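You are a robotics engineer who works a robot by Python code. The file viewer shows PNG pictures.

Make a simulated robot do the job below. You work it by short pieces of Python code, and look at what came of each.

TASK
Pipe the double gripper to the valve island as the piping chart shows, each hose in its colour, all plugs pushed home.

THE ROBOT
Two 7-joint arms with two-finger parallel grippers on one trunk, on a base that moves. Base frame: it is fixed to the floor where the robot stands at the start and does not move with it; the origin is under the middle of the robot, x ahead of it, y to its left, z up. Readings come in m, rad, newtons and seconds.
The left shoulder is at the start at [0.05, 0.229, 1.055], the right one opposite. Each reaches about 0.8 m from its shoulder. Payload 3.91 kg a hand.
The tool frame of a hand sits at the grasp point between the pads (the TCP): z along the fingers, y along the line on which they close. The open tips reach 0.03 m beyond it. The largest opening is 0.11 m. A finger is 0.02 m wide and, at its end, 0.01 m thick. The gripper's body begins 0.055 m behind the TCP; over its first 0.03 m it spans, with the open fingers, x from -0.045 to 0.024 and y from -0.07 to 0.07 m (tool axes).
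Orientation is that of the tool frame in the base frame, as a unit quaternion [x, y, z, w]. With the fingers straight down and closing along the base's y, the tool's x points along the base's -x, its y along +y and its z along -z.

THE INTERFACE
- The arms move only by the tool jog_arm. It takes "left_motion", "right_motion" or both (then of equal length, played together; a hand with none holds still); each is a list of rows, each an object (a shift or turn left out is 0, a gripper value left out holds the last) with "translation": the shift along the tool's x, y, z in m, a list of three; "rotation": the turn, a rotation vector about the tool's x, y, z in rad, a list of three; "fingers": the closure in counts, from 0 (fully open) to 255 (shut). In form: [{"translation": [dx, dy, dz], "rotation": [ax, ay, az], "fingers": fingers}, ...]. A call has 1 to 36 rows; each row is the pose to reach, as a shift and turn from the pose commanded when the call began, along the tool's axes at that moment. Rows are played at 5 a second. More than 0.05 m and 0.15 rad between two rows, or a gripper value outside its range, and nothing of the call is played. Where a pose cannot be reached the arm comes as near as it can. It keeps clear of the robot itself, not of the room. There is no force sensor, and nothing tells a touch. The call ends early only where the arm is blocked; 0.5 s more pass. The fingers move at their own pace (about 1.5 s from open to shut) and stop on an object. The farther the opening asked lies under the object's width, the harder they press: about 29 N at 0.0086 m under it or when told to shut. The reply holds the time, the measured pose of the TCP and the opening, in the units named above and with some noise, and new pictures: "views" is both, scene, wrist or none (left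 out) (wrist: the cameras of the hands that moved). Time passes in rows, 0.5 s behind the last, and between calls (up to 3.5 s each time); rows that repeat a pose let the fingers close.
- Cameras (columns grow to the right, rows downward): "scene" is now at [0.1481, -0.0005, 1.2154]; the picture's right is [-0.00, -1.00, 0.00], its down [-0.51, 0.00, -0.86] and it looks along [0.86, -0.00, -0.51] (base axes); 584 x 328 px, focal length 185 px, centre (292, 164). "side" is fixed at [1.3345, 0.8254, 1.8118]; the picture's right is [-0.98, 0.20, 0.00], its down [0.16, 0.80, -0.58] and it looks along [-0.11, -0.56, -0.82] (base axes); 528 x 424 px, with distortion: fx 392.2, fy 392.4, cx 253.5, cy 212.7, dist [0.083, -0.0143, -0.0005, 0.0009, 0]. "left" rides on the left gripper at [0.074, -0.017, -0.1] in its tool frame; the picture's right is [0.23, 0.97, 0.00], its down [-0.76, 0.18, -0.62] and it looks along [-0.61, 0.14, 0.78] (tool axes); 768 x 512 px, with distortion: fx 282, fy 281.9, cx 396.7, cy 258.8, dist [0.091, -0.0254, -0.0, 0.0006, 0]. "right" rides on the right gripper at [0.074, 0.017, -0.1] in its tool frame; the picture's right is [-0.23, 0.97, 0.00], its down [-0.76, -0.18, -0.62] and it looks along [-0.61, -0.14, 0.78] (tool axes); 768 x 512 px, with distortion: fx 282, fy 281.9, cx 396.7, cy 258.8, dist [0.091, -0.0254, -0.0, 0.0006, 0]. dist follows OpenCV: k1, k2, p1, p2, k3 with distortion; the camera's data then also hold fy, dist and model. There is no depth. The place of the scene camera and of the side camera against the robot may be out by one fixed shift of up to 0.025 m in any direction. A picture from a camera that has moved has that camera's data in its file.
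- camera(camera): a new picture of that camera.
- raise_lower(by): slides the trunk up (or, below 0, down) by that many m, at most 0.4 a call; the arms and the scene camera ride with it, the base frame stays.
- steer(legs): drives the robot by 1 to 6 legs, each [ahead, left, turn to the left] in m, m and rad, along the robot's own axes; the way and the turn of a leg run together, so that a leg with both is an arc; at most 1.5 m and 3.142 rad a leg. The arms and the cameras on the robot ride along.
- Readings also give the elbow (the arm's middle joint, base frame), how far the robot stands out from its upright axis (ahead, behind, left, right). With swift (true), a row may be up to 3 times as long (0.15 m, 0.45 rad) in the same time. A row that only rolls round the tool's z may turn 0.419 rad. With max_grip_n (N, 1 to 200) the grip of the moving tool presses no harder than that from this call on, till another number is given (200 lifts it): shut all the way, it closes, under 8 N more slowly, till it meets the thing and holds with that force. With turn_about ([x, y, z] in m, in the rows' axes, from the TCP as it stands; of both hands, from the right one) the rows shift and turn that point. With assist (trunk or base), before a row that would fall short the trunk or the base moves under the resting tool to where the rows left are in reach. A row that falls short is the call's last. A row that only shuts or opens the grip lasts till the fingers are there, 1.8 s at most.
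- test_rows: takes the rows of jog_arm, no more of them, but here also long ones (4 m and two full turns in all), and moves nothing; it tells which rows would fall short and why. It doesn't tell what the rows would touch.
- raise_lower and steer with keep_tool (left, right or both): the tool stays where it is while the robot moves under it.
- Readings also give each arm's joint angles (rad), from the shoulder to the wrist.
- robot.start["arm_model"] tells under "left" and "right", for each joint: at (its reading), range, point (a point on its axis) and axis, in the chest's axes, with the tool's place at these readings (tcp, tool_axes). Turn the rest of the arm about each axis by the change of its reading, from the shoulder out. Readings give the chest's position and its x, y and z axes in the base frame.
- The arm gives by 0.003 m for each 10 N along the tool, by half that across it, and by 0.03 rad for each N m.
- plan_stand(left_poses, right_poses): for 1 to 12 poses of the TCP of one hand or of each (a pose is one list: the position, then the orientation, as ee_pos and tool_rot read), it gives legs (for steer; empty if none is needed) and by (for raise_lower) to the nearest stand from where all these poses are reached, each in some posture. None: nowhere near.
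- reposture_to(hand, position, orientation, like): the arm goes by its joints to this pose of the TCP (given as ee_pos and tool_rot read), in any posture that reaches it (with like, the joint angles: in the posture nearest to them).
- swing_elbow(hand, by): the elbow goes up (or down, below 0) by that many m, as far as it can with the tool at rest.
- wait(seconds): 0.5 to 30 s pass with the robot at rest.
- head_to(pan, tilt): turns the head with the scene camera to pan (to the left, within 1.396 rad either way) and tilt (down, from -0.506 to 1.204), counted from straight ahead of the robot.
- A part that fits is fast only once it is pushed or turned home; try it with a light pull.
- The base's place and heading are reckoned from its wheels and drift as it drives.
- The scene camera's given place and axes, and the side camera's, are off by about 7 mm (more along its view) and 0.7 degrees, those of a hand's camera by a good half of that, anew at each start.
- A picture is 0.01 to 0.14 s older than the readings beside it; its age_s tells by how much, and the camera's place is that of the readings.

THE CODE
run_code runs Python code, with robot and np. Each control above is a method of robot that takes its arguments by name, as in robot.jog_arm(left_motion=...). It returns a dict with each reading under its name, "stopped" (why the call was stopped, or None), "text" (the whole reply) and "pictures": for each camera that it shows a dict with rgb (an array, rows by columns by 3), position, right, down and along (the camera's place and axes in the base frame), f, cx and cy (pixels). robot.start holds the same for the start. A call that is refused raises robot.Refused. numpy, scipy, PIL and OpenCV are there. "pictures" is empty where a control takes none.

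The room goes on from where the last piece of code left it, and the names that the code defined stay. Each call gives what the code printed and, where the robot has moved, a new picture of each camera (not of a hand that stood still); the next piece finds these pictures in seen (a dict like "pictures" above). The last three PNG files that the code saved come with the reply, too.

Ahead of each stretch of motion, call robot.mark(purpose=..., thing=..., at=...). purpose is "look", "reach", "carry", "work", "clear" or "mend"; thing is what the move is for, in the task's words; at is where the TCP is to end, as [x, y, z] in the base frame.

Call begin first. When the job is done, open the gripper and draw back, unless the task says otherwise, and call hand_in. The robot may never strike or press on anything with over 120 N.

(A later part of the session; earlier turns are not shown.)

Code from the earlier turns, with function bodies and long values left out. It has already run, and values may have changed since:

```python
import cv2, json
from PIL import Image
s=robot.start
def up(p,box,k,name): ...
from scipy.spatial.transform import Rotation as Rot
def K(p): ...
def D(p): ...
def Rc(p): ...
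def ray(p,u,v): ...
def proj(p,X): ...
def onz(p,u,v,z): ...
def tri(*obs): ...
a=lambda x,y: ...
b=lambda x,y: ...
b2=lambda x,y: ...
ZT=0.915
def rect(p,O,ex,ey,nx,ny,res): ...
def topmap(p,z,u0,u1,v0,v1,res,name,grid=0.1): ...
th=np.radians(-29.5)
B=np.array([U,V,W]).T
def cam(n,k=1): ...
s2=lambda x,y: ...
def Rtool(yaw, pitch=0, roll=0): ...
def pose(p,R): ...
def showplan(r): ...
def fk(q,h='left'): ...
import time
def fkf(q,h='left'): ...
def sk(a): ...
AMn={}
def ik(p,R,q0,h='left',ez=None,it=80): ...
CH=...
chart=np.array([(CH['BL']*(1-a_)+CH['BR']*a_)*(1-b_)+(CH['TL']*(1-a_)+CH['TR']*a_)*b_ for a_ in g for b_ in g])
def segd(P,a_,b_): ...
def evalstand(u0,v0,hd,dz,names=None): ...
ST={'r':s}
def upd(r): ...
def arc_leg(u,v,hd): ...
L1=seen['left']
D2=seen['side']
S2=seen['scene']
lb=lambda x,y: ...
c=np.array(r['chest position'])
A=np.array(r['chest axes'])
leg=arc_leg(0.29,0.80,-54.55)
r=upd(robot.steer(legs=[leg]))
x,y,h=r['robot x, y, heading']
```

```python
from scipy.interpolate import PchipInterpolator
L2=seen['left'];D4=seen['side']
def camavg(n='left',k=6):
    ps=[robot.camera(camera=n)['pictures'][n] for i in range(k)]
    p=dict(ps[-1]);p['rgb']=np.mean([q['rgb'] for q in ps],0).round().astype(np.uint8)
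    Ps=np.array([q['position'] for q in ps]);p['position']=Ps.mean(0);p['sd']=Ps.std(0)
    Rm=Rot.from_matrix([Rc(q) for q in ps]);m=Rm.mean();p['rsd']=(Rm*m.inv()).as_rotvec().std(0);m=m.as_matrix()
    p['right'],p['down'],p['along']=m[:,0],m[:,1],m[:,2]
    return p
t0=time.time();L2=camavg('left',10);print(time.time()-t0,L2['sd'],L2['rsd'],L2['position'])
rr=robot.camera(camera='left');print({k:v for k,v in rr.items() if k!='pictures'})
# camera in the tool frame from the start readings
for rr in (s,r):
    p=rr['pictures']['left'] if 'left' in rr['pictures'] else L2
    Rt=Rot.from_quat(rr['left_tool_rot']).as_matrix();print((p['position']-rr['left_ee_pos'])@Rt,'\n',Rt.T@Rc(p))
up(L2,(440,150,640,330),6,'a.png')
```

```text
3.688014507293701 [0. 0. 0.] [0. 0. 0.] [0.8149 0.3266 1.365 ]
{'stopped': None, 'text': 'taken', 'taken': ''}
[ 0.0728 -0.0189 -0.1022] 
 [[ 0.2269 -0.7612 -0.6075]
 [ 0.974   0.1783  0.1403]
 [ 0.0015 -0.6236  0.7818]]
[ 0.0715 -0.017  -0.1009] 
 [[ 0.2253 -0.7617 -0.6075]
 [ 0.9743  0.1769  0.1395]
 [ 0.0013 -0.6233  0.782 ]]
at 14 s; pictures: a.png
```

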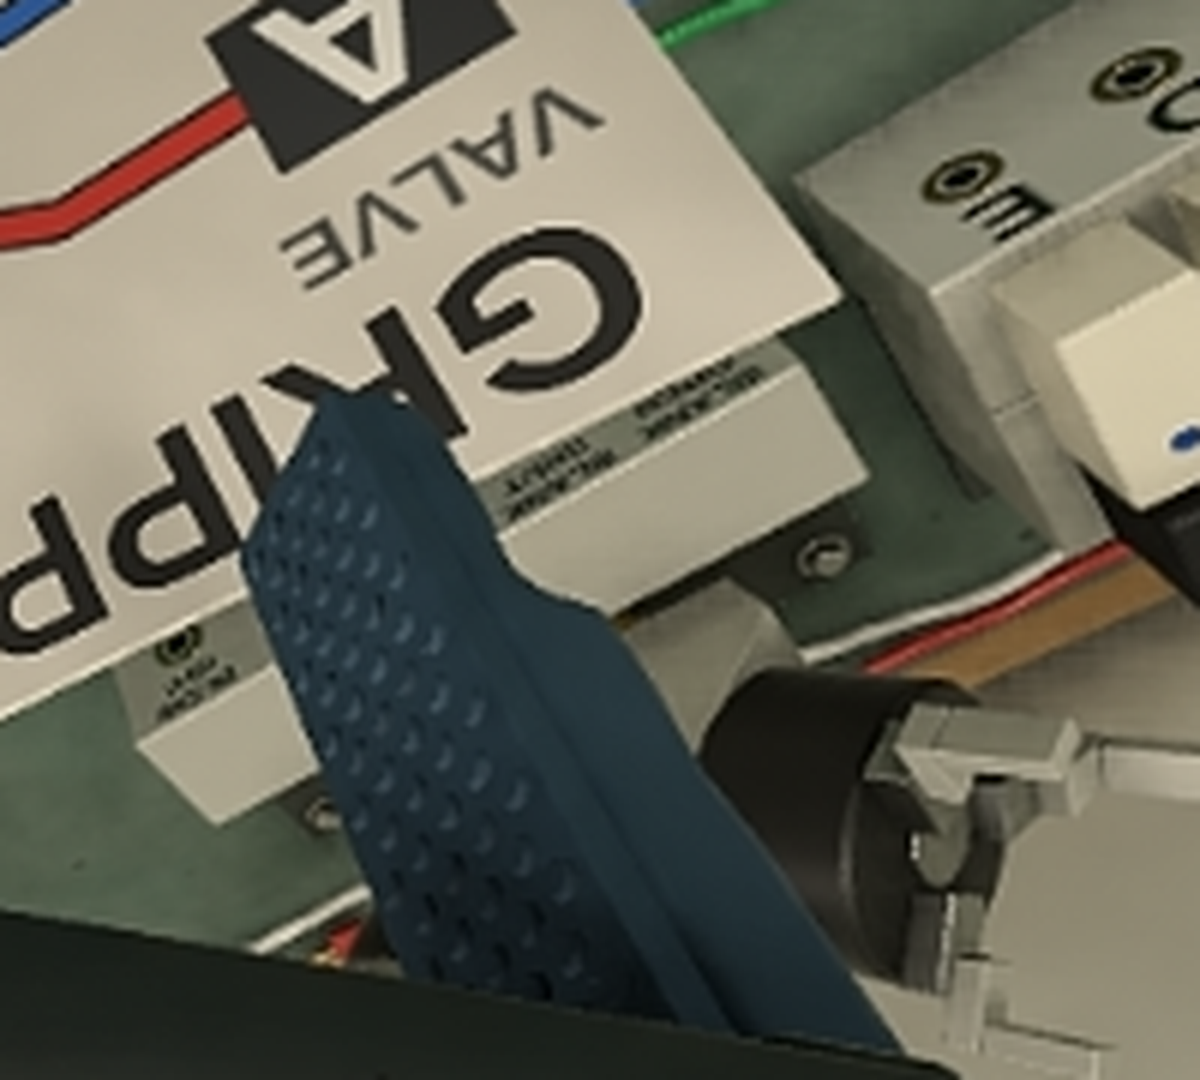

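```python
def meas(r=None):
    r=r or ST['r']
    return np.array(r['left_ee_pos'])@B, B.T@Rot.from_quat(r['left_tool_rot']).as_matrix()
def ypr(R):
    M=R@np.diag([-1,1,-1.]);y,p,ro=Rot.from_matrix(M).as_euler('ZYX',degrees=True);return np.array([y,-p,ro])
r=ST['r']
c=np.array(r['chest position']);Ac=np.array(r['chest axes']).T
xf,Rf,_,_=fkf(r['left_joint angles']);print((Ac@xf+c)@B,meas()[0],ypr(meas()[1]))
print(((L2['position']-Rot.from_quat(r['left_tool_rot']).apply([.074,-.017,-.1]))@B))
CMD=np.r_[meas()[0],ypr(meas()[1])];FING=[0]
LOG=[]
ZT=0.905
# obstacles (bench frame)
chart2=chart-np.array([0,0,0.0])
BOX={'island':([.895,.725,.8],[1.05,.985,1.03]),'block':([.895,.495,.8],[.95,.725,1.0]),'dg':([.945,.49,.8],[1.08,.72,1.16]),'wall':([1.135,-1,0],[2,3,3]),'post':([1.105,1.185,0],[1.2,1.24,3])}
hp=[[x,y,z] for x in(-.045,.024) for y in np.linspace(-.07,.07,5) for z in(-.055,-.085)]+[[x,y,z] for x in(-.045,.035) for y in np.linspace(-.085,.085,5) for z in(-.09,-.125)]+[[x,y,z] for x in(.06,.095) for y in(-.04,.01) for z in(-.085,-.125)]
hp=np.array(hp)
def boxd(P,b):
    lo,hi=np.array(b[0]),np.array(b[1]);return np.linalg.norm(np.maximum(0,np.maximum(lo-P,P-hi)),axis=1).min()
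def path(wps,step=0.035,rstep=0.135,ease=True,minrows=1):
    Wp=np.vstack([CMD]+[np.array(w,float) for w in wps])
    d=[max(np.linalg.norm(b_[:3]-a_[:3])/step,Rot.from_matrix(Rtool(*a_[3:]).T@Rtool(*b_[3:])).magnitude()/rstep,np.radians(abs(b_[3]-a_[3]))/rstep,1e-3) for a_,b_ in zip(Wp[:-1],Wp[1:])]
    f=PchipInterpolator(np.r_[0,np.cumsum(d)],Wp) if len(Wp)>2 else (lambda t:Wp[0]+np.outer(t,Wp[1]-Wp[0])/d[0])
    tt=np.linspace(0,sum(d),400);X=f(tt);Rs=Rot.from_matrix([Rtool(*x[3:]) for x in X])
    ds=np.maximum(np.linalg.norm(np.diff(X[:,:3],axis=0),axis=1)/step,(Rs[:-1].inv()*Rs[1:]).magnitude()/rstep)+1e-9
    sarc=np.r_[0,np.cumsum(ds)];Lt=sarc[-1]
    if ease and Lt>2:
        n=int(np.ceil(Lt+1.2));w=np.ones(n);w[0]=.55;w[-1]=.35;w[-2]=min(w[-2],.8)
        n2=0
        while w.sum()<Lt: w=np.r_[w[:1],1,w[1:]]
    else: w=np.ones(max(minrows,int(np.ceil(Lt))))
    return f(np.interp(np.cumsum(w)/w.sum()*Lt,sarc,tt))
def torows(X,c0,fing=None):
    R0=Rtool(*c0[3:]);rows=[]
    for i,x in enumerate(X):
        row={'translation':[float(t) for t in (x[:3]-c0[:3])@R0],'rotation':[float(t) for t in Rot.from_matrix(R0.T@Rtool(*x[3:])).as_rotvec()]}
        if fing is not None: row['fingers']=float(fing[i] if np.ndim(fing) else fing)
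        rows.append(row)
    return rows
def simulate(X,verbose=True):
    r=ST['r'];c=np.array(r['chest position'])@B;Rb=B.T@np.array(r['chest axes']).T;q=np.array(r['left_joint angles']);out=[]
    for x in X:
        R=Rtool(*x[3:]);q,e,pts=ik((x[:3]-c)@Rb,Rb.T@R,q,it=30);w=pts@Rb.T+c
        H=hp@R.T+x[:3];tipp=x[:3]+0.03*R[:,2]
        out.append([e,min(segd(chart,w[3],w[5]),segd(chart,w[1],w[3]),segd(chart,w[5],x[:3]-.12*R[:,2])),np.linalg.norm(H[:,None]-chart[None],axis=2).min(),segd(chart,x[:3]-.05*R[:,2],tipp)]+[boxd(H,BOX[k]) for k in BOX]+[w[3][2]])
    out=np.array(out)
    if verbose:
        print('rows',len(X),'ikerr %.4f'%out[:,0].max(),' '.join('%s %.3f@%d'%(k,out[:,i+1].min(),out[:,i+1].argmin()) for i,k in enumerate(['arm-chart','hand-chart','fing-chart']+list(BOX))),'elbow z %.2f'%out[-1,-1],'q',q.round(2))
    return out
def cnt(op): return float(np.clip(255*(1-op/0.11),0,255))
def status(r=None):
    r=r or ST['r'];p,R=meas(r);c=np.array(r['chest position'])@B;Rb=B.T@np.array(r['chest axes']).T
    w=fkf(r['left_joint angles'])[2]@Rb.T+c
    print('t',r['t'],'pos',p,'ypr',ypr(R).round(2),'cmd',CMD,'open',r['left_opening'],'\n q',r['left_joint angles'],'elbow',w[3],'chest',c,'arm-chart %.3f'%min(segd(chart,w[3],w[5]),segd(chart,w[1],w[3])))
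    for k in r:
        if k not in s and k not in('pictures',): print('  !',k,r[k])
def play(X,op=None,views='wrist',**kw):
    global CMD
    X=np.atleast_2d(X)
    fing=None if op is None else (np.array([cnt(o) for o in op]) if np.ndim(op) else np.full(len(X),cnt(op)))
    for i in range(0,len(X),36):
        Xi=X[i:i+36]
        r=upd(robot.jog_arm(left_motion=torows(Xi,CMD,None if fing is None else fing[i:i+36]),views=views,**kw))
        CMD=Xi[-1].copy()
        if r['stopped']: print(r['text']);break
    LOG.append(dict(cmd=CMD.copy(),r={k:v for k,v in r.items() if k!='pictures'},pic=r['pictures'].get('left')))
    status(r);print('LOG',len(LOG)-1);return r
def test(X):
    simulate(X);print(robot.test_rows(left_motion=torows(X[:36],CMD))['text'])
def mark(purpose,thing,p=None):
    if p is None: robot.mark(purpose=purpose,thing=thing)
    else: robot.mark(purpose=purpose,thing=thing,at=[float(t) for t in B@np.array(p[:3])])
print(CMD)
X=path([[.74,.66,1.26,-35,0,0],[.83,.71,1.16,-10,0,0],[.835,.74,1.10,5,0,0]]);test(X)
```

```text
[0.6047 0.6364 1.2647] [0.604  0.6373 1.2641] [-54.3381  -0.       0.    ]
[0.6054 0.6353 1.265 ]
[  0.604    0.6373   1.2641 -54.3381  -0.       0.    ]
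rows 12 ikerr 0.0013 arm-chart 0.109@11 hand-chart 0.015@11 fing-chart 0.047@3 island 0.126@11 block 0.155@11 dg 0.059@11 wall 0.245@8 post 0.426@11 elbow z 1.23 q [ 2.07  1.45 -1.82  1.97  1.72 -1.78  1.56]
every row is in reach
at 14 s; pictures: scene, side
```

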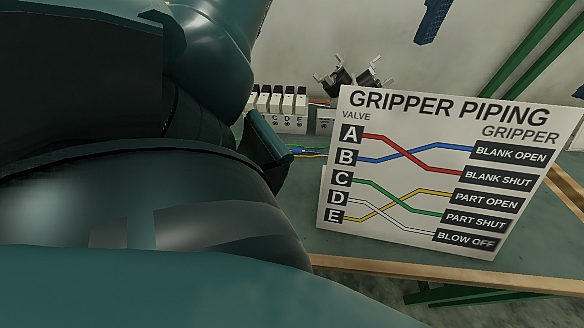

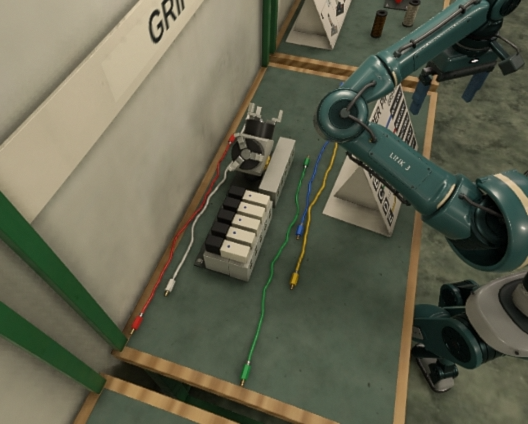

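```python
X=path([[.69,.78,1.245,-25,0,0],[.76,.90,1.09,20,0,0]]);o=simulate(X)
assert o[:,2].min()>0.035 and o[:,3].min()>0.04
mark('reach','yellow hose plug',[.792,.937,.94])
r=play(X,op=0.034)
```

```text
rows 13 ikerr 0.1081 arm-chart 0.169@9 hand-chart 0.074@10 fing-chart 0.072@4 island 0.134@12 block 0.203@12 dg 0.163@12 wall 0.304@12 post 0.382@12 elbow z 1.19 q [ 1.67  2.1  -1.31  2.38  1.79 -1.84  1.61]
t 15.6 pos [0.6962 0.7859 1.2418] ypr [-22.96   0.05  -0.36] cmd [ 0.76  0.9   1.09 20.    0.    0.  ] open 0.0336 
 q [2.939, 1.337, -2.133, 2.199, 2.292, -2.012, 1.492] elbow [0.7664 1.0433 1.2906] chest [0.2923 0.8009 1.2063] arm-chart 0.246
  ! left hand out of reach, approached as far as the arm can row 6 (row 6: joint 1, 6 at its end (1 is at the shoulder); short by 0.004 m and 0.017 rad)
  ! left joints allow a turn about the tool's z of [4.363, -1.396]
LOG 0
at 16 s; pictures: scene, left, side
```

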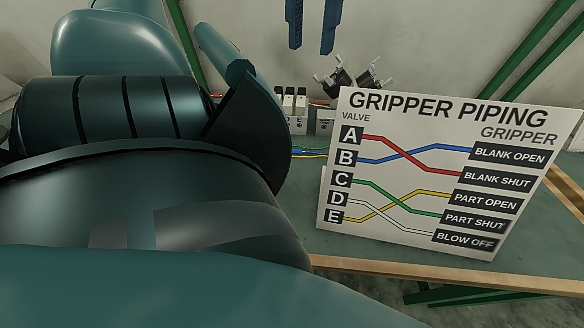

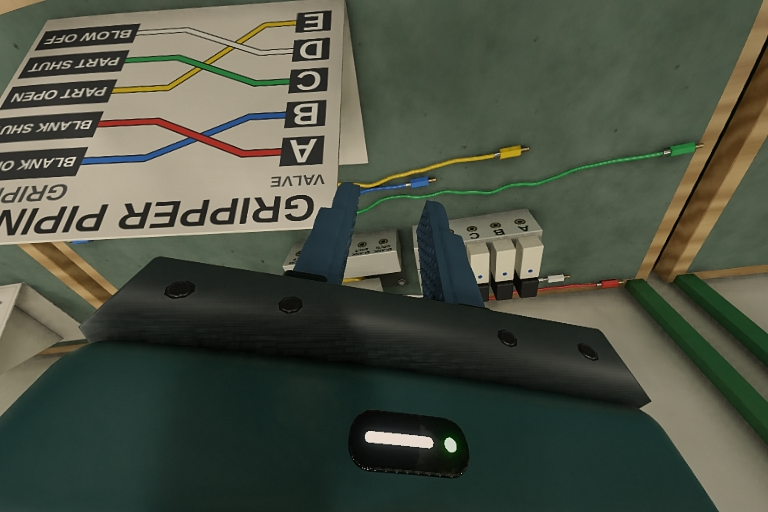

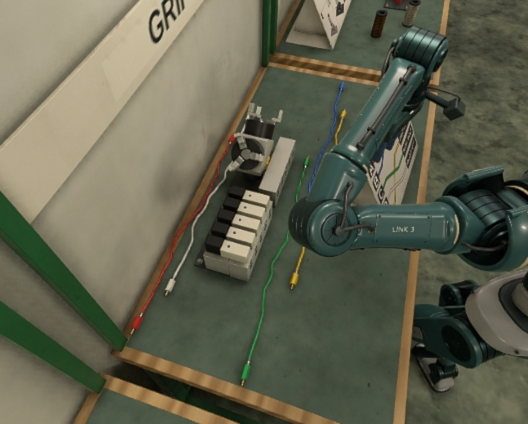

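```python
Xold=X;print(X[5])
CMD=np.r_[meas()[0],ypr(meas()[1])]
def ik(p,R,q0,h='left',ez=None,it=80):
    q=np.array(q0,float);rng=AMn[h]['rng']
    for k in range(it):
        x,Rx,pts,axs=fkf(q,h)
        e=np.r_[p-x,0.3*Rot.from_matrix(R@Rx.T).as_rotvec()]
        J=np.vstack([np.cross(axs,x-pts).T,0.3*axs.T])
        if ez is not None:
            Je=np.zeros(7);Je[:3]=np.cross(axs[:3],pts[3]-pts[:3])[:,2]
            J=np.vstack([J,0.1*Je]);e=np.r_[e,0.1*(ez-pts[3][2])]
        if np.linalg.norm(e)<1e-5:break
        for j in range(3):
            dq=J.T@np.linalg.solve(J@J.T+1e-4*np.eye(len(e)),e)
            bad=((q<=rng[:,0]+.011)&(dq<0))|((q>=rng[:,1]-.011)&(dq>0))
            if not bad.any():break
            J=J.copy();J[:,bad]=0
        dq*=min(1,0.25/max(1e-9,np.abs(dq).max()));q=np.clip(q+dq,rng[:,0]+.01,rng[:,1]-.01)
    x,Rx,pts,axs=fkf(q,h)
    return q,np.linalg.norm(p-x)+0.3*Rot.from_matrix(R@Rx.T).magnitude(),pts
def swivels(x,ezs=(-.2,-.15,-.1,-.05,0,.05,.1)):
    r=ST['r'];c=np.array(r['chest position'])@B;Rb=B.T@np.array(r['chest axes']).T
    print(np.array(x))
    for ez in ezs:
        best=None
        for q0 in ([1.5,0.6,-1.2,1.2,1.5,-1.5,1.0],[1.5,1.8,-1.2,1.8,1.5,-1.5,2.0],[.3,1.6,-0.3,1.8,1.5,-1.5,2.0]):
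            q,e,pts=ik((np.array(x[:3])-c)@Rb,Rb.T@Rtool(*x[3:]),q0,ez=ez)
            e+=abs(pts[3][2]-ez)*.3
            if best is None or e<best[1]:best=(q,e,pts)
        q,e,pts=best;w=pts@Rb.T+c
        if e<0.003: print('   ez %.2f'%ez,q.round(2),'elbow',w[3].round(2),'cl %.3f'%min(segd(chart,w[3],w[5]),segd(chart,w[1],w[3])))
for x in ([.792,.937,.94,90,0,0],[.815,.795,.94,90,0,0],[.837,1.18,.94,90,0,0],[.87,.94,.975,0,0,0],[.87,.53,.975,0,0,0],[1.097,1.155,.94,90,0,-30],[.75,1.2,1.05,60,0,0]): swivels(x)
X=path([[.77,.84,1.17,-5,0,0],[.80,.90,1.07,30,0,0]]);test(X)
```

```text
[  0.6965   0.791    1.241  -21.8736   0.       0.    ]
[ 0.792  0.937  0.94  90.     0.     0.   ]
   ez -0.20 [ 2.46  2.5  -2.17  2.26  1.04 -2.    2.37] elbow [0.59 1.12 1.01] cl 0.224
   ez -0.15 [ 2.28  2.41 -2.14  2.26  1.14 -1.85  2.46] elbow [0.59 1.15 1.06] cl 0.224
   ez -0.10 [ 2.05  2.31 -2.07  2.26  1.24 -1.67  2.53] elbow [0.6  1.17 1.11] cl 0.224
   ez -0.05 [ 1.81  2.24 -1.98  2.26  1.32 -1.5   2.58] elbow [0.62 1.18 1.16] cl 0.224
   ez 0.00 [ 1.54  2.18 -1.85  2.26  1.39 -1.33  2.62] elbow [0.63 1.18 1.21] cl 0.224
   ez 0.05 [ 1.22  2.14 -1.67  2.26  1.46 -1.14  2.65] elbow [0.65 1.17 1.26] cl 0.224
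   ez 0.10 [ 0.86  2.14 -1.47  2.26  1.54 -0.94  2.66] elbow [0.66 1.14 1.31] cl 0.224
[ 0.815  0.795  0.94  90.     0.     0.   ]
   ez -0.20 [-0.17  0.89  0.35  2.13  1.02 -2.    2.77] elbow [0.7  1.05 1.02] cl 0.121
   ez -0.05 [ 2.36  1.74 -2.56  2.13  1.36 -1.47  2.98] elbow [0.75 1.09 1.16] cl 0.121
[ 0.837  1.18   0.94  90.     0.     0.   ]
   ez -0.15 [ 2.21  2.56 -1.69  1.65  1.06 -1.85  1.57] elbow [0.55 1.16 1.06] cl 0.262
   ez -0.10 [ 1.98  2.53 -1.74  1.65  1.24 -1.67  1.65] elbow [0.54 1.19 1.11] cl 0.262
   ez -0.05 [ 1.77  2.5  -1.78  1.65  1.41 -1.49  1.7 ] elbow [0.54 1.2  1.16] cl 0.262
   ez 0.00 [ 1.55  2.46 -1.81  1.65  1.57 -1.31  1.71] elbow [0.55 1.2  1.21] cl 0.262
   ez 0.05 [ 1.31  2.41 -1.84  1.65  1.74 -1.12  1.7 ] elbow [0.56 1.19 1.26] cl 0.262
   ez 0.10 [ 1.04  2.35 -1.85  1.65  1.98 -0.92  1.62] elbow [0.59 1.17 1.31] cl 0.262
[0.87  0.94  0.975 0.    0.    0.   ]
   ez -0.15 [ 2.5   2.24 -2.14  1.98  1.15 -1.97  0.77] elbow [0.66 1.12 1.06] cl 0.255
   ez -0.10 [ 2.22  2.15 -2.04  1.98  1.3  -1.79  0.84] elbow [0.66 1.15 1.11] cl 0.255
   ez -0.05 [ 1.9   2.08 -1.89  1.98  1.41 -1.61  0.88] elbow [0.66 1.16 1.16] cl 0.255
   ez 0.00 [ 1.55  2.04 -1.7   1.98  1.52 -1.44  0.89] elbow [0.67 1.16 1.21] cl 0.255
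   ez 0.05 [ 1.17  2.04 -1.47  1.98  1.63 -1.26  0.89] elbow [0.68 1.15 1.26] cl 0.255
   ez 0.10 [ 0.78  2.08 -1.25  1.98  1.76 -1.07  0.87] elbow [0.68 1.13 1.31] cl 0.255
[0.87  0.53  0.975 0.    0.    0.   ]
   ez -0.15 [ 0.93  0.51 -0.47  1.27  0.75 -1.99  1.21] elbow [0.76 0.79 1.06] cl 0.082
   ez -0.10 [ 1.11  0.69 -0.89  1.27  1.11 -1.8   1.36] elbow [0.79 0.81 1.11] cl 0.102
   ez -0.05 [ 1.33  0.77 -1.31  1.27  1.38 -1.61  1.42] elbow [0.81 0.82 1.16] cl 0.097
   ez 0.00 [ 1.58  0.78 -1.73  1.27  1.62 -1.43  1.44] elbow [0.81 0.82 1.21] cl 0.096
   ez 0.05 [ 1.82  0.71 -2.15  1.27  1.89 -1.24  1.4 ] elbow [0.8  0.81 1.26] cl 0.099
   ez 0.10 [ 2.01  0.57 -2.56  1.27  2.22 -1.05  1.29] elbow [0.78 0.78 1.3 ] cl 0.108
[  1.097   1.155   0.94   90.      0.    -30.   ]
   ez -0.15 [ 2.96  2.13 -1.96  0.88  0.66 -1.28  1.3 ] elbow [0.72 1.07 1.06] cl 0.250
   ez -0.10 [ 2.49  2.02 -2.1   0.88  1.14 -1.07  1.47] elbow [0.7  1.11 1.11] cl 0.260
   ez -0.05 [ 2.05  1.91 -2.12  0.88  1.53 -0.88  1.53] elbow [0.71 1.13 1.16] cl 0.262
   ez 0.00 [ 1.44  1.82 -1.96  0.88  1.99 -0.68  1.48] elbow [0.72 1.12 1.21] cl 0.262
   ez 0.05 [ 0.28  1.79 -1.39  0.89  2.85 -0.5   1.12] elbow [0.75 1.08 1.25] cl 0.260
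[ 0.75  1.2   1.05 60.    0.    0.  ]
rows 10 ikerr 0.0911 arm-chart 0.145@6 hand-chart 0.061@3 fing-chart 0.073@0 island 0.097@9 block 0.181@9 dg 0.129@6 wall 0.254@9 post 0.358@7 elbow z 1.16 q [ 1.97  2.05 -1.62  2.26  1.62 -1.92  1.7 ]
left hand would fall short: row 1, 2, 3, 4, 5, 6, 7, 8, 9, 10 (row 1: joint 1, 6 at its end (1 is at the shoulder); short by 0.015 m and 0.035 rad; another posture of the arm reaches the last pose; with assist the robot looks for a place from which the rows are in reach)
at 16 s; pictures: scene, side
```

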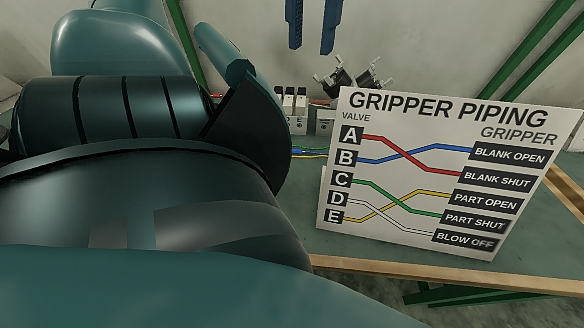

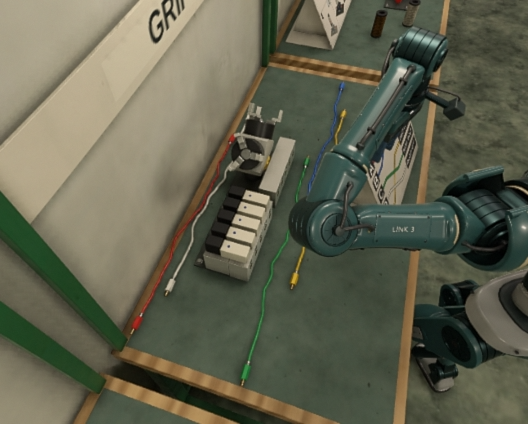

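```python
cands={'a':[[.79,.76,1.17,-15,0,0],[.82,.78,1.08,0,0,0],[.80,.88,1.03,40,0,0],[.792,.937,1.0,90,0,0]],
'b':[[.78,.78,1.16,-15,10,0],[.81,.82,1.07,10,10,0],[.80,.89,1.03,45,0,0],[.792,.937,1.0,90,0,0]],
'c':[[.76,.78,1.15,-20,0,0],[.80,.80,1.05,0,0,0],[.80,.88,1.02,40,0,0],[.792,.937,1.0,90,0,0]]}
for k,w in cands.items():
    print(k);test(path(w))
```

```text
a
rows 20 ikerr 0.0000 arm-chart 0.102@5 hand-chart 0.014@6 fing-chart 0.044@1 island 0.038@16 block 0.116@8 dg 0.070@8 wall 0.243@13 post 0.305@19 elbow z 1.07 q [ 2.28  2.33 -1.96  2.29  1.31 -2.    2.52]
every row is in reach
b
rows 19 ikerr 0.0010 arm-chart 0.095@5 hand-chart 0.021@3 fing-chart 0.054@1 island 0.039@16 block 0.134@8 dg 0.092@7 wall 0.242@13 post 0.305@18 elbow z 1.07 q [ 2.28  2.33 -1.96  2.29  1.31 -2.    2.52]
every row is in reach
c
rows 20 ikerr 0.0000 arm-chart 0.086@4 hand-chart 0.011@4 fing-chart 0.054@1 island 0.035@16 block 0.105@8 dg 0.088@8 wall 0.240@14 post 0.305@19 elbow z 1.07 q [ 2.28  2.33 -1.96  2.29  1.31 -2.    2.52]
every row is in reach
at 16 s; pictures: scene, side
```

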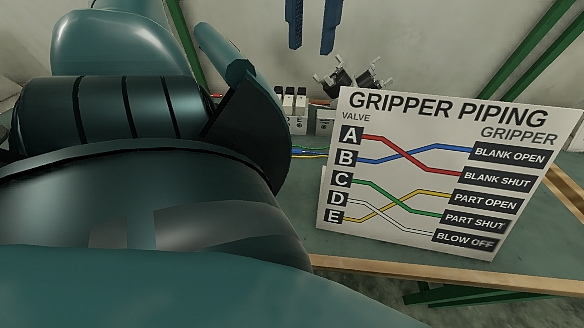

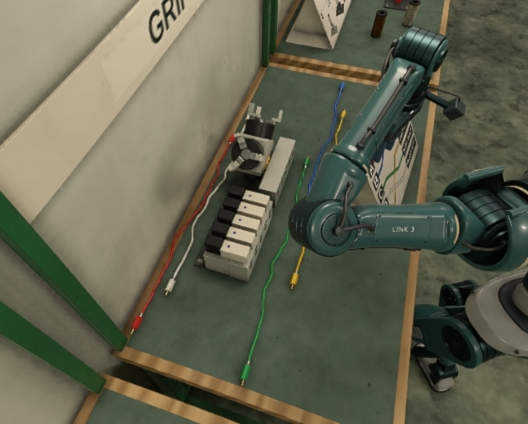

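```python
def ok(X,hc=0.03,ac=0.07):
    o=simulate(X);t=robot.test_rows(left_motion=torows(X[:36],CMD))['text'];print(t)
    return t.startswith('every') and o[:,2].min()>hc and o[:,1].min()>ac
X=path([[.79,.78,1.19,-15,5,0],[.825,.83,1.09,-5,5,0],[.81,.87,1.04,20,0,0]])
if ok(X):
    mark('reach','yellow hose plug',[.792,.937,.94]);r=play(X,op=0.034)
```

```text
rows 12 ikerr 0.0036 arm-chart 0.126@5 hand-chart 0.040@4 fing-chart 0.056@1 island 0.068@11 block 0.131@9 dg 0.091@8 wall 0.254@11 post 0.351@8 elbow z 1.11 q [ 2.41  2.04 -2.07  2.23  1.46 -2.    1.56]
every row is in reach
t 18.4 pos [0.8078 0.8715 1.0409] ypr [19.98  0.1   0.24] cmd [ 0.81  0.87  1.04 20.    0.    0.  ] open 0.0336 
 q [1.997, 1.972, -1.782, 2.236, 1.553, -1.819, 1.58] elbow [0.6922 1.1383 1.1585] chest [0.2919 0.8006 1.205 ] arm-chart 0.169
  ! left joints allow a turn about the tool's z of [4.538, -1.396]
LOG 1
at 18 s; pictures: scene, left, side
```

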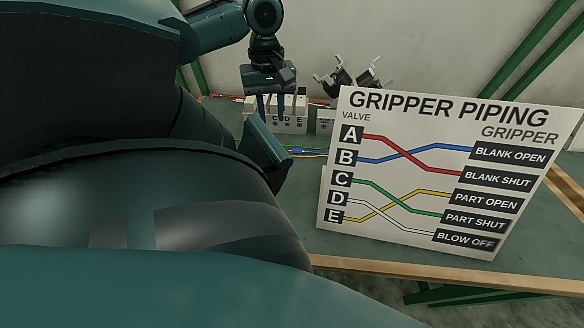

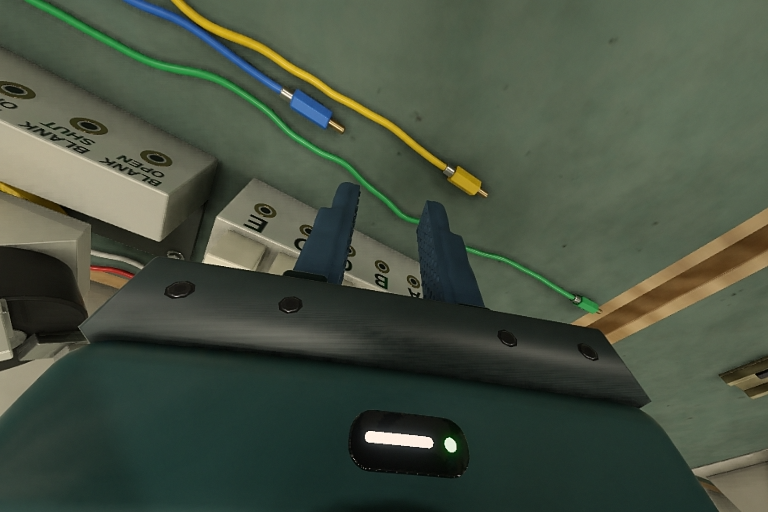

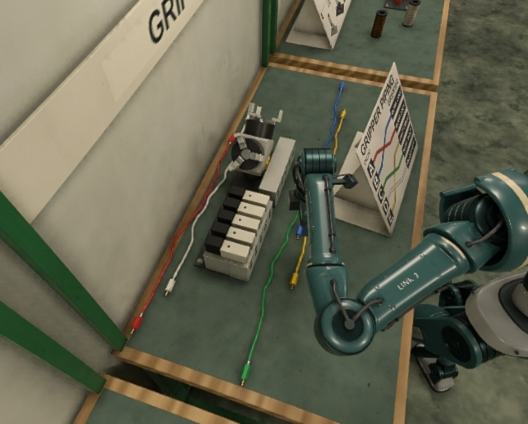

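```python
P0=LOG[0]['pic'];P1=LOG[1]['pic']
for n,obs in [('yel tip',[(L2,709,14),(P0,529,150),(P1,487,195)]),('blue tip',[(L2,588,118),(P0,436,180),(P1,343,131)]),('A',[(L2,731,102),(P0,522,215),(P1,414,281)])]:
    X_,e=tri(*obs);print(n,X_@B,e)
X=path([[.795,.915,1.01,60,0,0],[.790,.93,.985,88,0,0]])
if ok(X):
    r=play(X,op=0.034)
```

```text
yel tip [0.8045 0.9781 0.8759] [0.0007, 0.001, 0.001]
blue tip [0.8281 0.8297 0.8755] [0.001, 0.0012, 0.0018]
A [0.9089 0.9638 0.9127] [0.0034, 0.0084, 0.005]
rows 11 ikerr 0.0000 arm-chart 0.167@0 hand-chart 0.075@0 fing-chart 0.186@0 island 0.032@8 block 0.141@0 dg 0.114@0 wall 0.243@4 post 0.312@10 elbow z 1.13 q [ 1.97  2.25 -1.89  2.3   1.39 -1.73  2.56]
every row is in reach
t 21.0 pos [0.788  0.9319 0.988 ] ypr [87.91  0.04 -0.16] cmd [ 0.79   0.93   0.985 88.     0.     0.   ] open 0.0336 
 q [1.754, 2.224, -1.749, 2.307, 1.466, -1.621, 2.578] elbow [0.6204 1.1802 1.1638] chest [0.2933 0.8    1.1988] arm-chart 0.213
  ! left joints allow a turn about the tool's z of [5.585, -0.349]
LOG 2
at 21 s; pictures: scene, left, side
```

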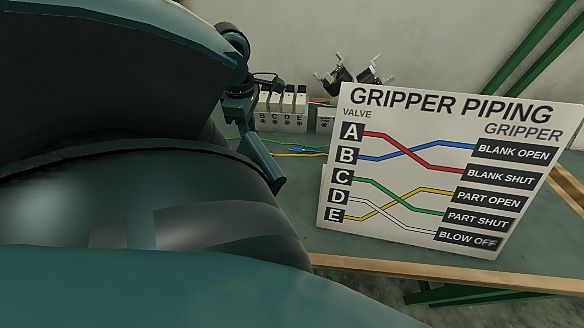

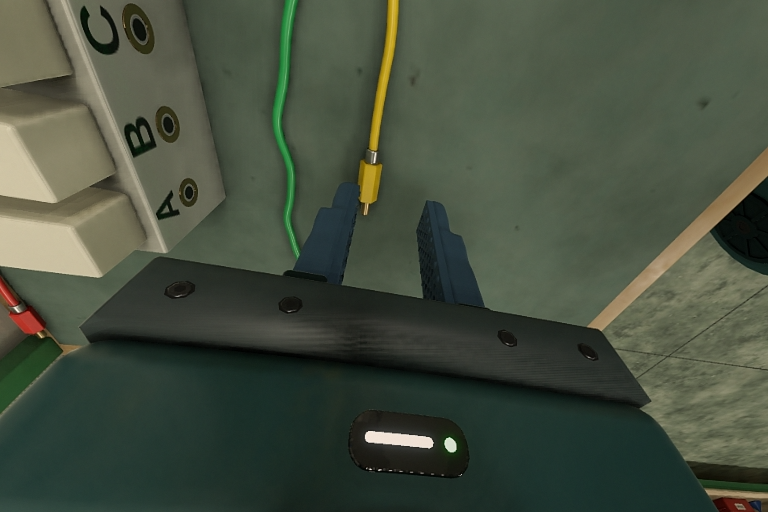

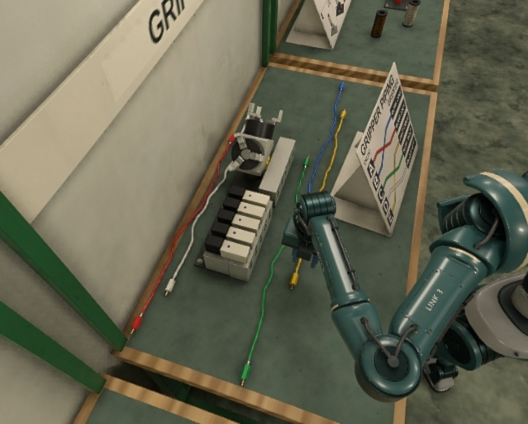

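```python
P2=LOG[2]['pic']
def crop(p,box,k,pts=None,grid=20):
    im=p['rgb'] if isinstance(p,dict) else p
    x0,y0,x1,y1=[int(t) for t in box];x0=max(0,x0);y0=max(0,y0)
    o=cv2.resize(im[y0:y1,x0:x1],None,fx=k,fy=k,interpolation=cv2.INTER_CUBIC)
    if grid:
        for x in range((x0//grid+1)*grid,x1,grid):
            X_=int((x-x0+.5)*k);cv2.line(o,(X_,0),(X_,8),(255,255,0),1);cv2.putText(o,str(x),(X_-14,22),0,.42,(255,255,0),1)
        for y in range((y0//grid+1)*grid,y1,grid):
            Y_=int((y-y0+.5)*k);cv2.line(o,(0,Y_),(8,Y_),(255,255,0),1);cv2.putText(o,str(y),(10,Y_+4),0,.42,(255,255,0),1)
    if pts is not None:
        for u_,v_ in np.atleast_2d(pts):
            if np.isfinite(u_) and abs(u_)<3000 and abs(v_)<3000: cv2.circle(o,(int((u_-x0+.5)*k),int((v_-y0+.5)*k)),2,(255,0,255),-1)
    return o
def save(ims,name):
    if not isinstance(ims,list): ims=[ims]
    H=max(i.shape[0] for i in ims)
    Image.fromarray(np.hstack([np.pad(i,((0,H-i.shape[0]),(0,4),(0,0))) for i in ims])).save(name)
save(crop(P2,(100,0,460,260),4),'a.png')
save(crop(P1,(0,60,500,300),3),'b.png')
save(crop(P0,(340,120,720,300),4),'c.png')
for l in LOG:
    r_=l['r'];p=l['pic'];Rt=Rot.from_quat(r_['left_tool_rot']).as_matrix()
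    c=np.array(r_['chest position']);Ac=np.array(r_['chest axes']).T;xf,Rf,_,_=fkf(r_['left_joint angles'])
    print((p['position']-r_['left_ee_pos'])@Rt,(p['position']-(Ac@xf+c))@Rt,Rot.from_matrix(Rt.T@Rc(p)).as_rotvec())
```

```text
[ 0.0741 -0.0161 -0.1012] [ 0.0735 -0.0165 -0.1007] [-0.5675 -0.4488  1.2881]
[ 0.0733 -0.0182 -0.1012] [ 0.0738 -0.0178 -0.1011] [-0.5658 -0.4508  1.2874]
[ 0.0747 -0.0163 -0.0995] [ 0.0744 -0.015  -0.1005] [-0.5699 -0.4485  1.2867]
at 21 s; pictures: a.png, b.png, c.png
```

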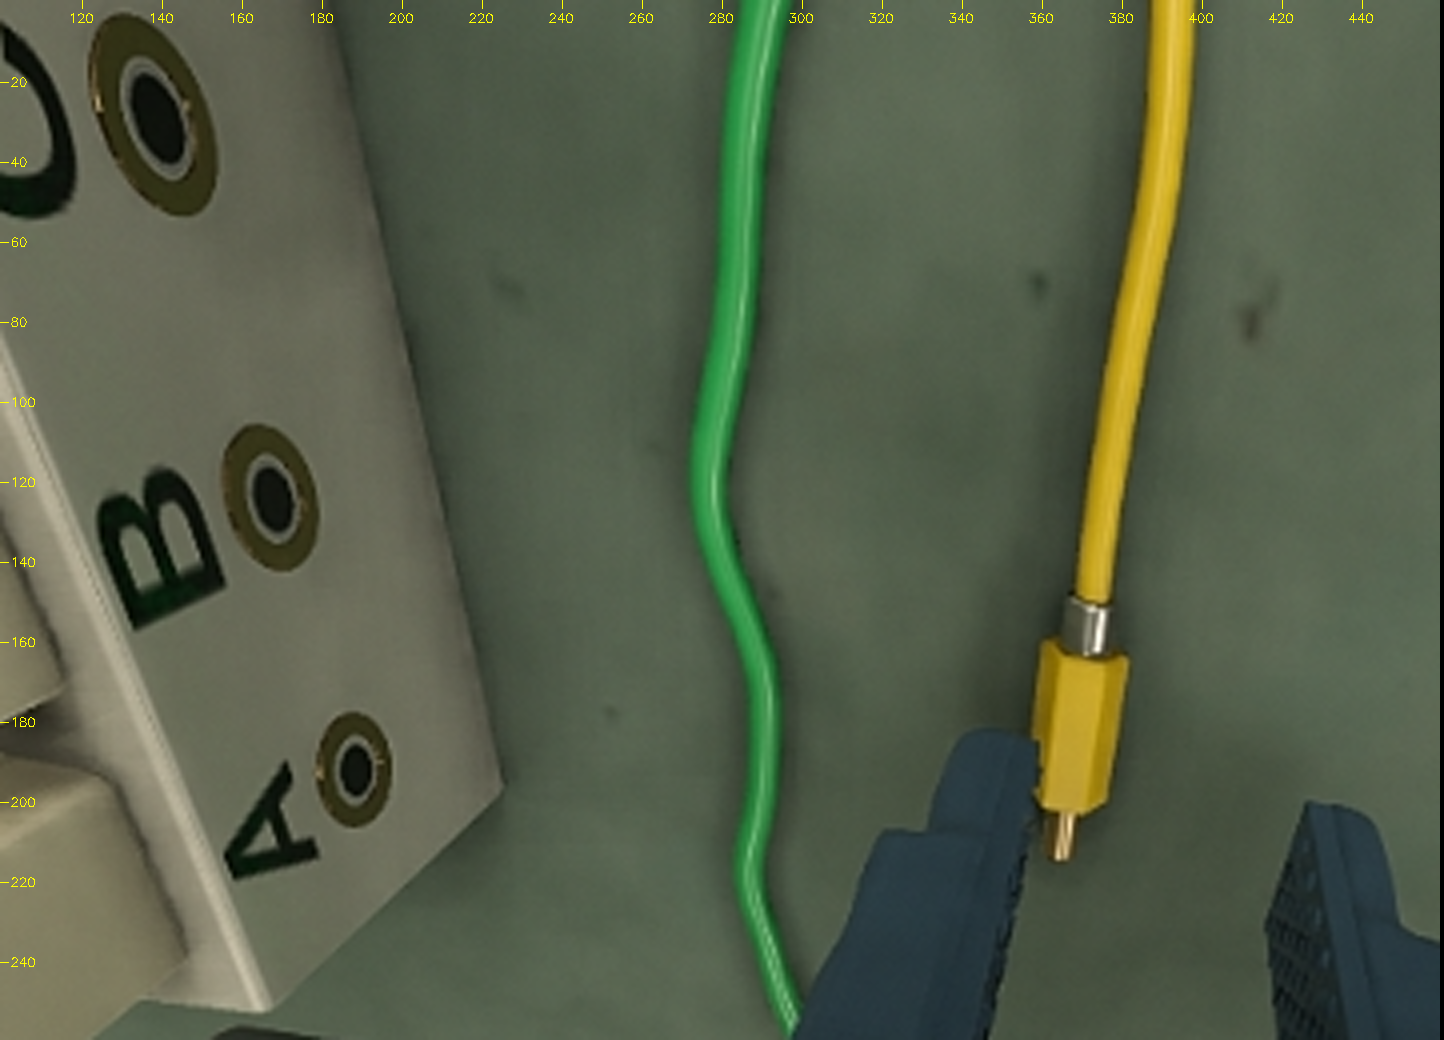

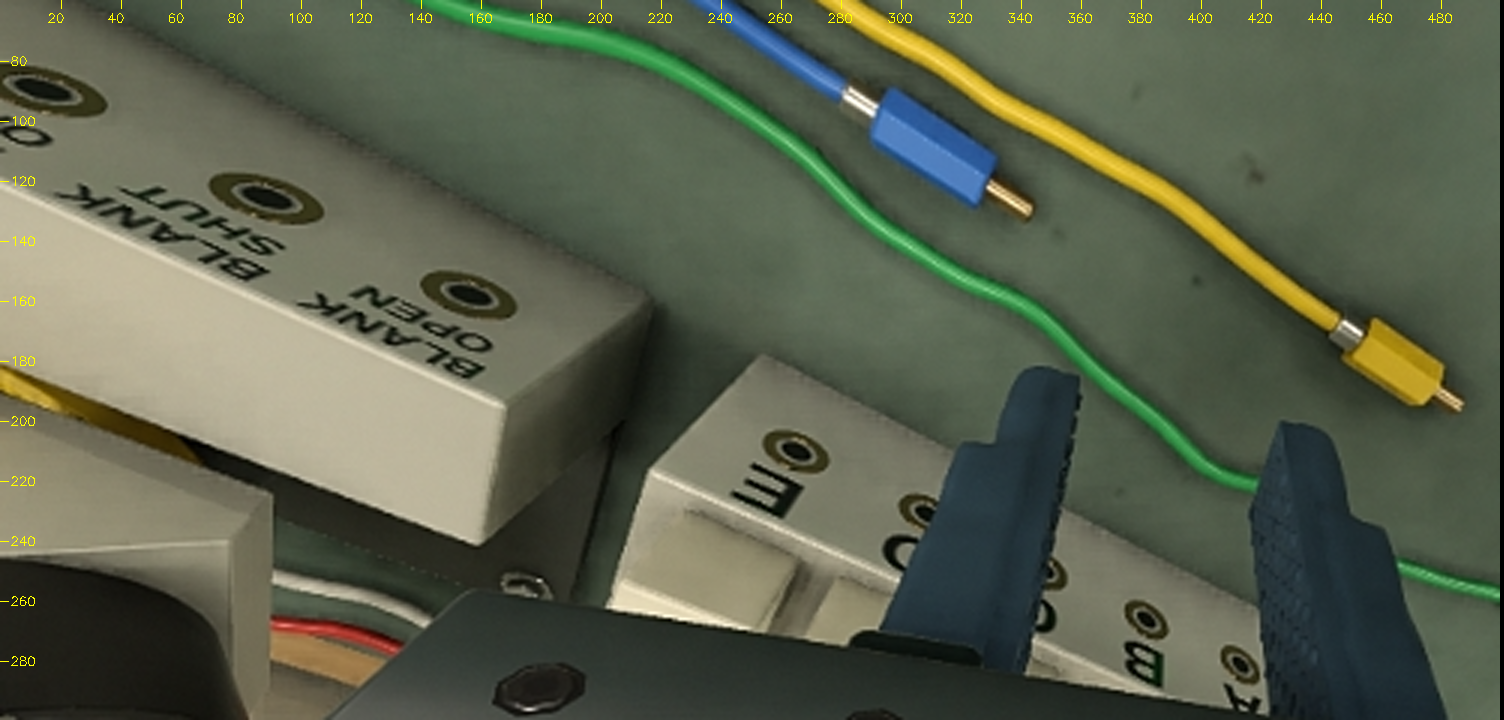

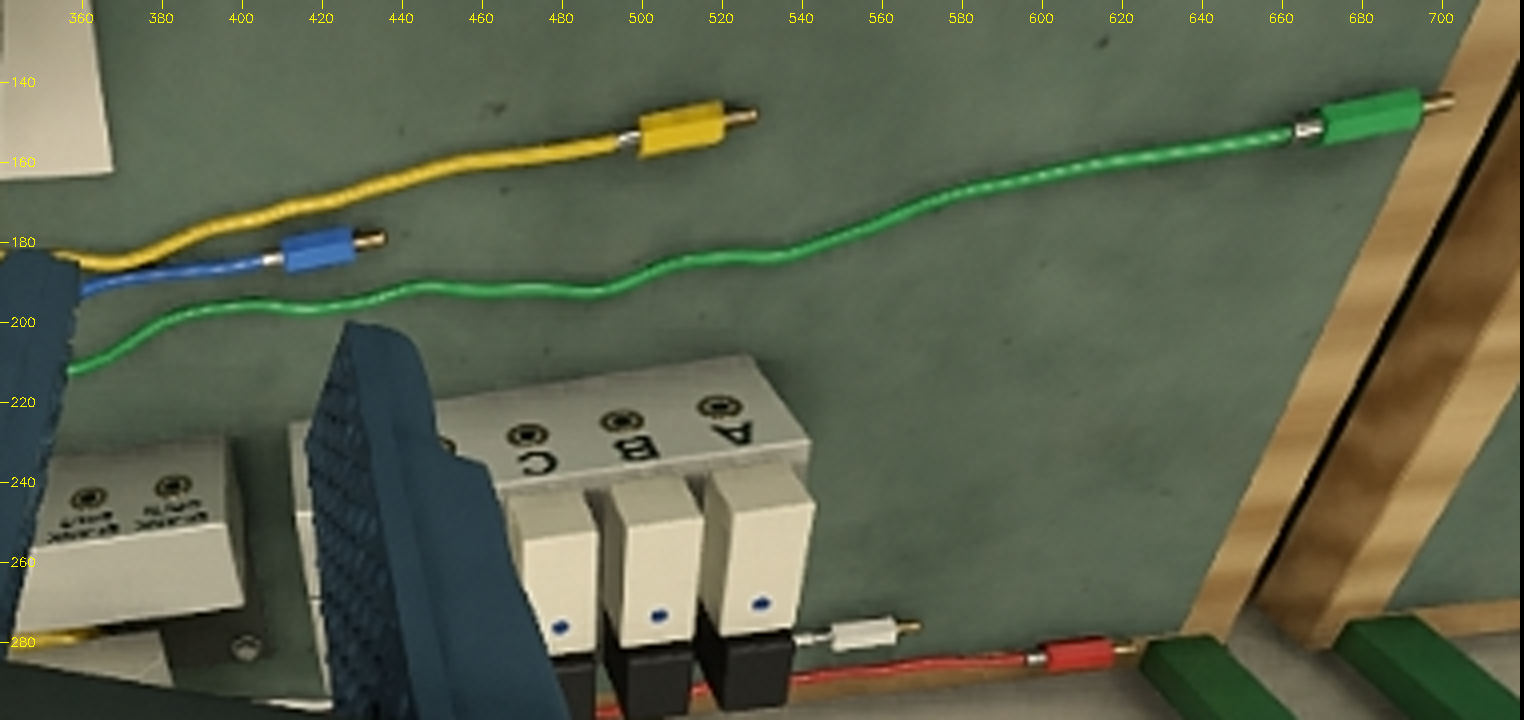

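```python
save([crop(s['pictures']['left'],(220,150,310,260),8,grid=10),crop(s['pictures']['left'],(465,195,555,305),8,grid=10)],'a.png')
save([crop(P2,(310,170,400,280),8,grid=10),crop(P2,(400,185,490,295),8,grid=10)],'b.png')
save(crop(L2,(520,0,768,260),5),'c.png')
```

```text
at 21 s; pictures: a.png, b.png, c.png
```

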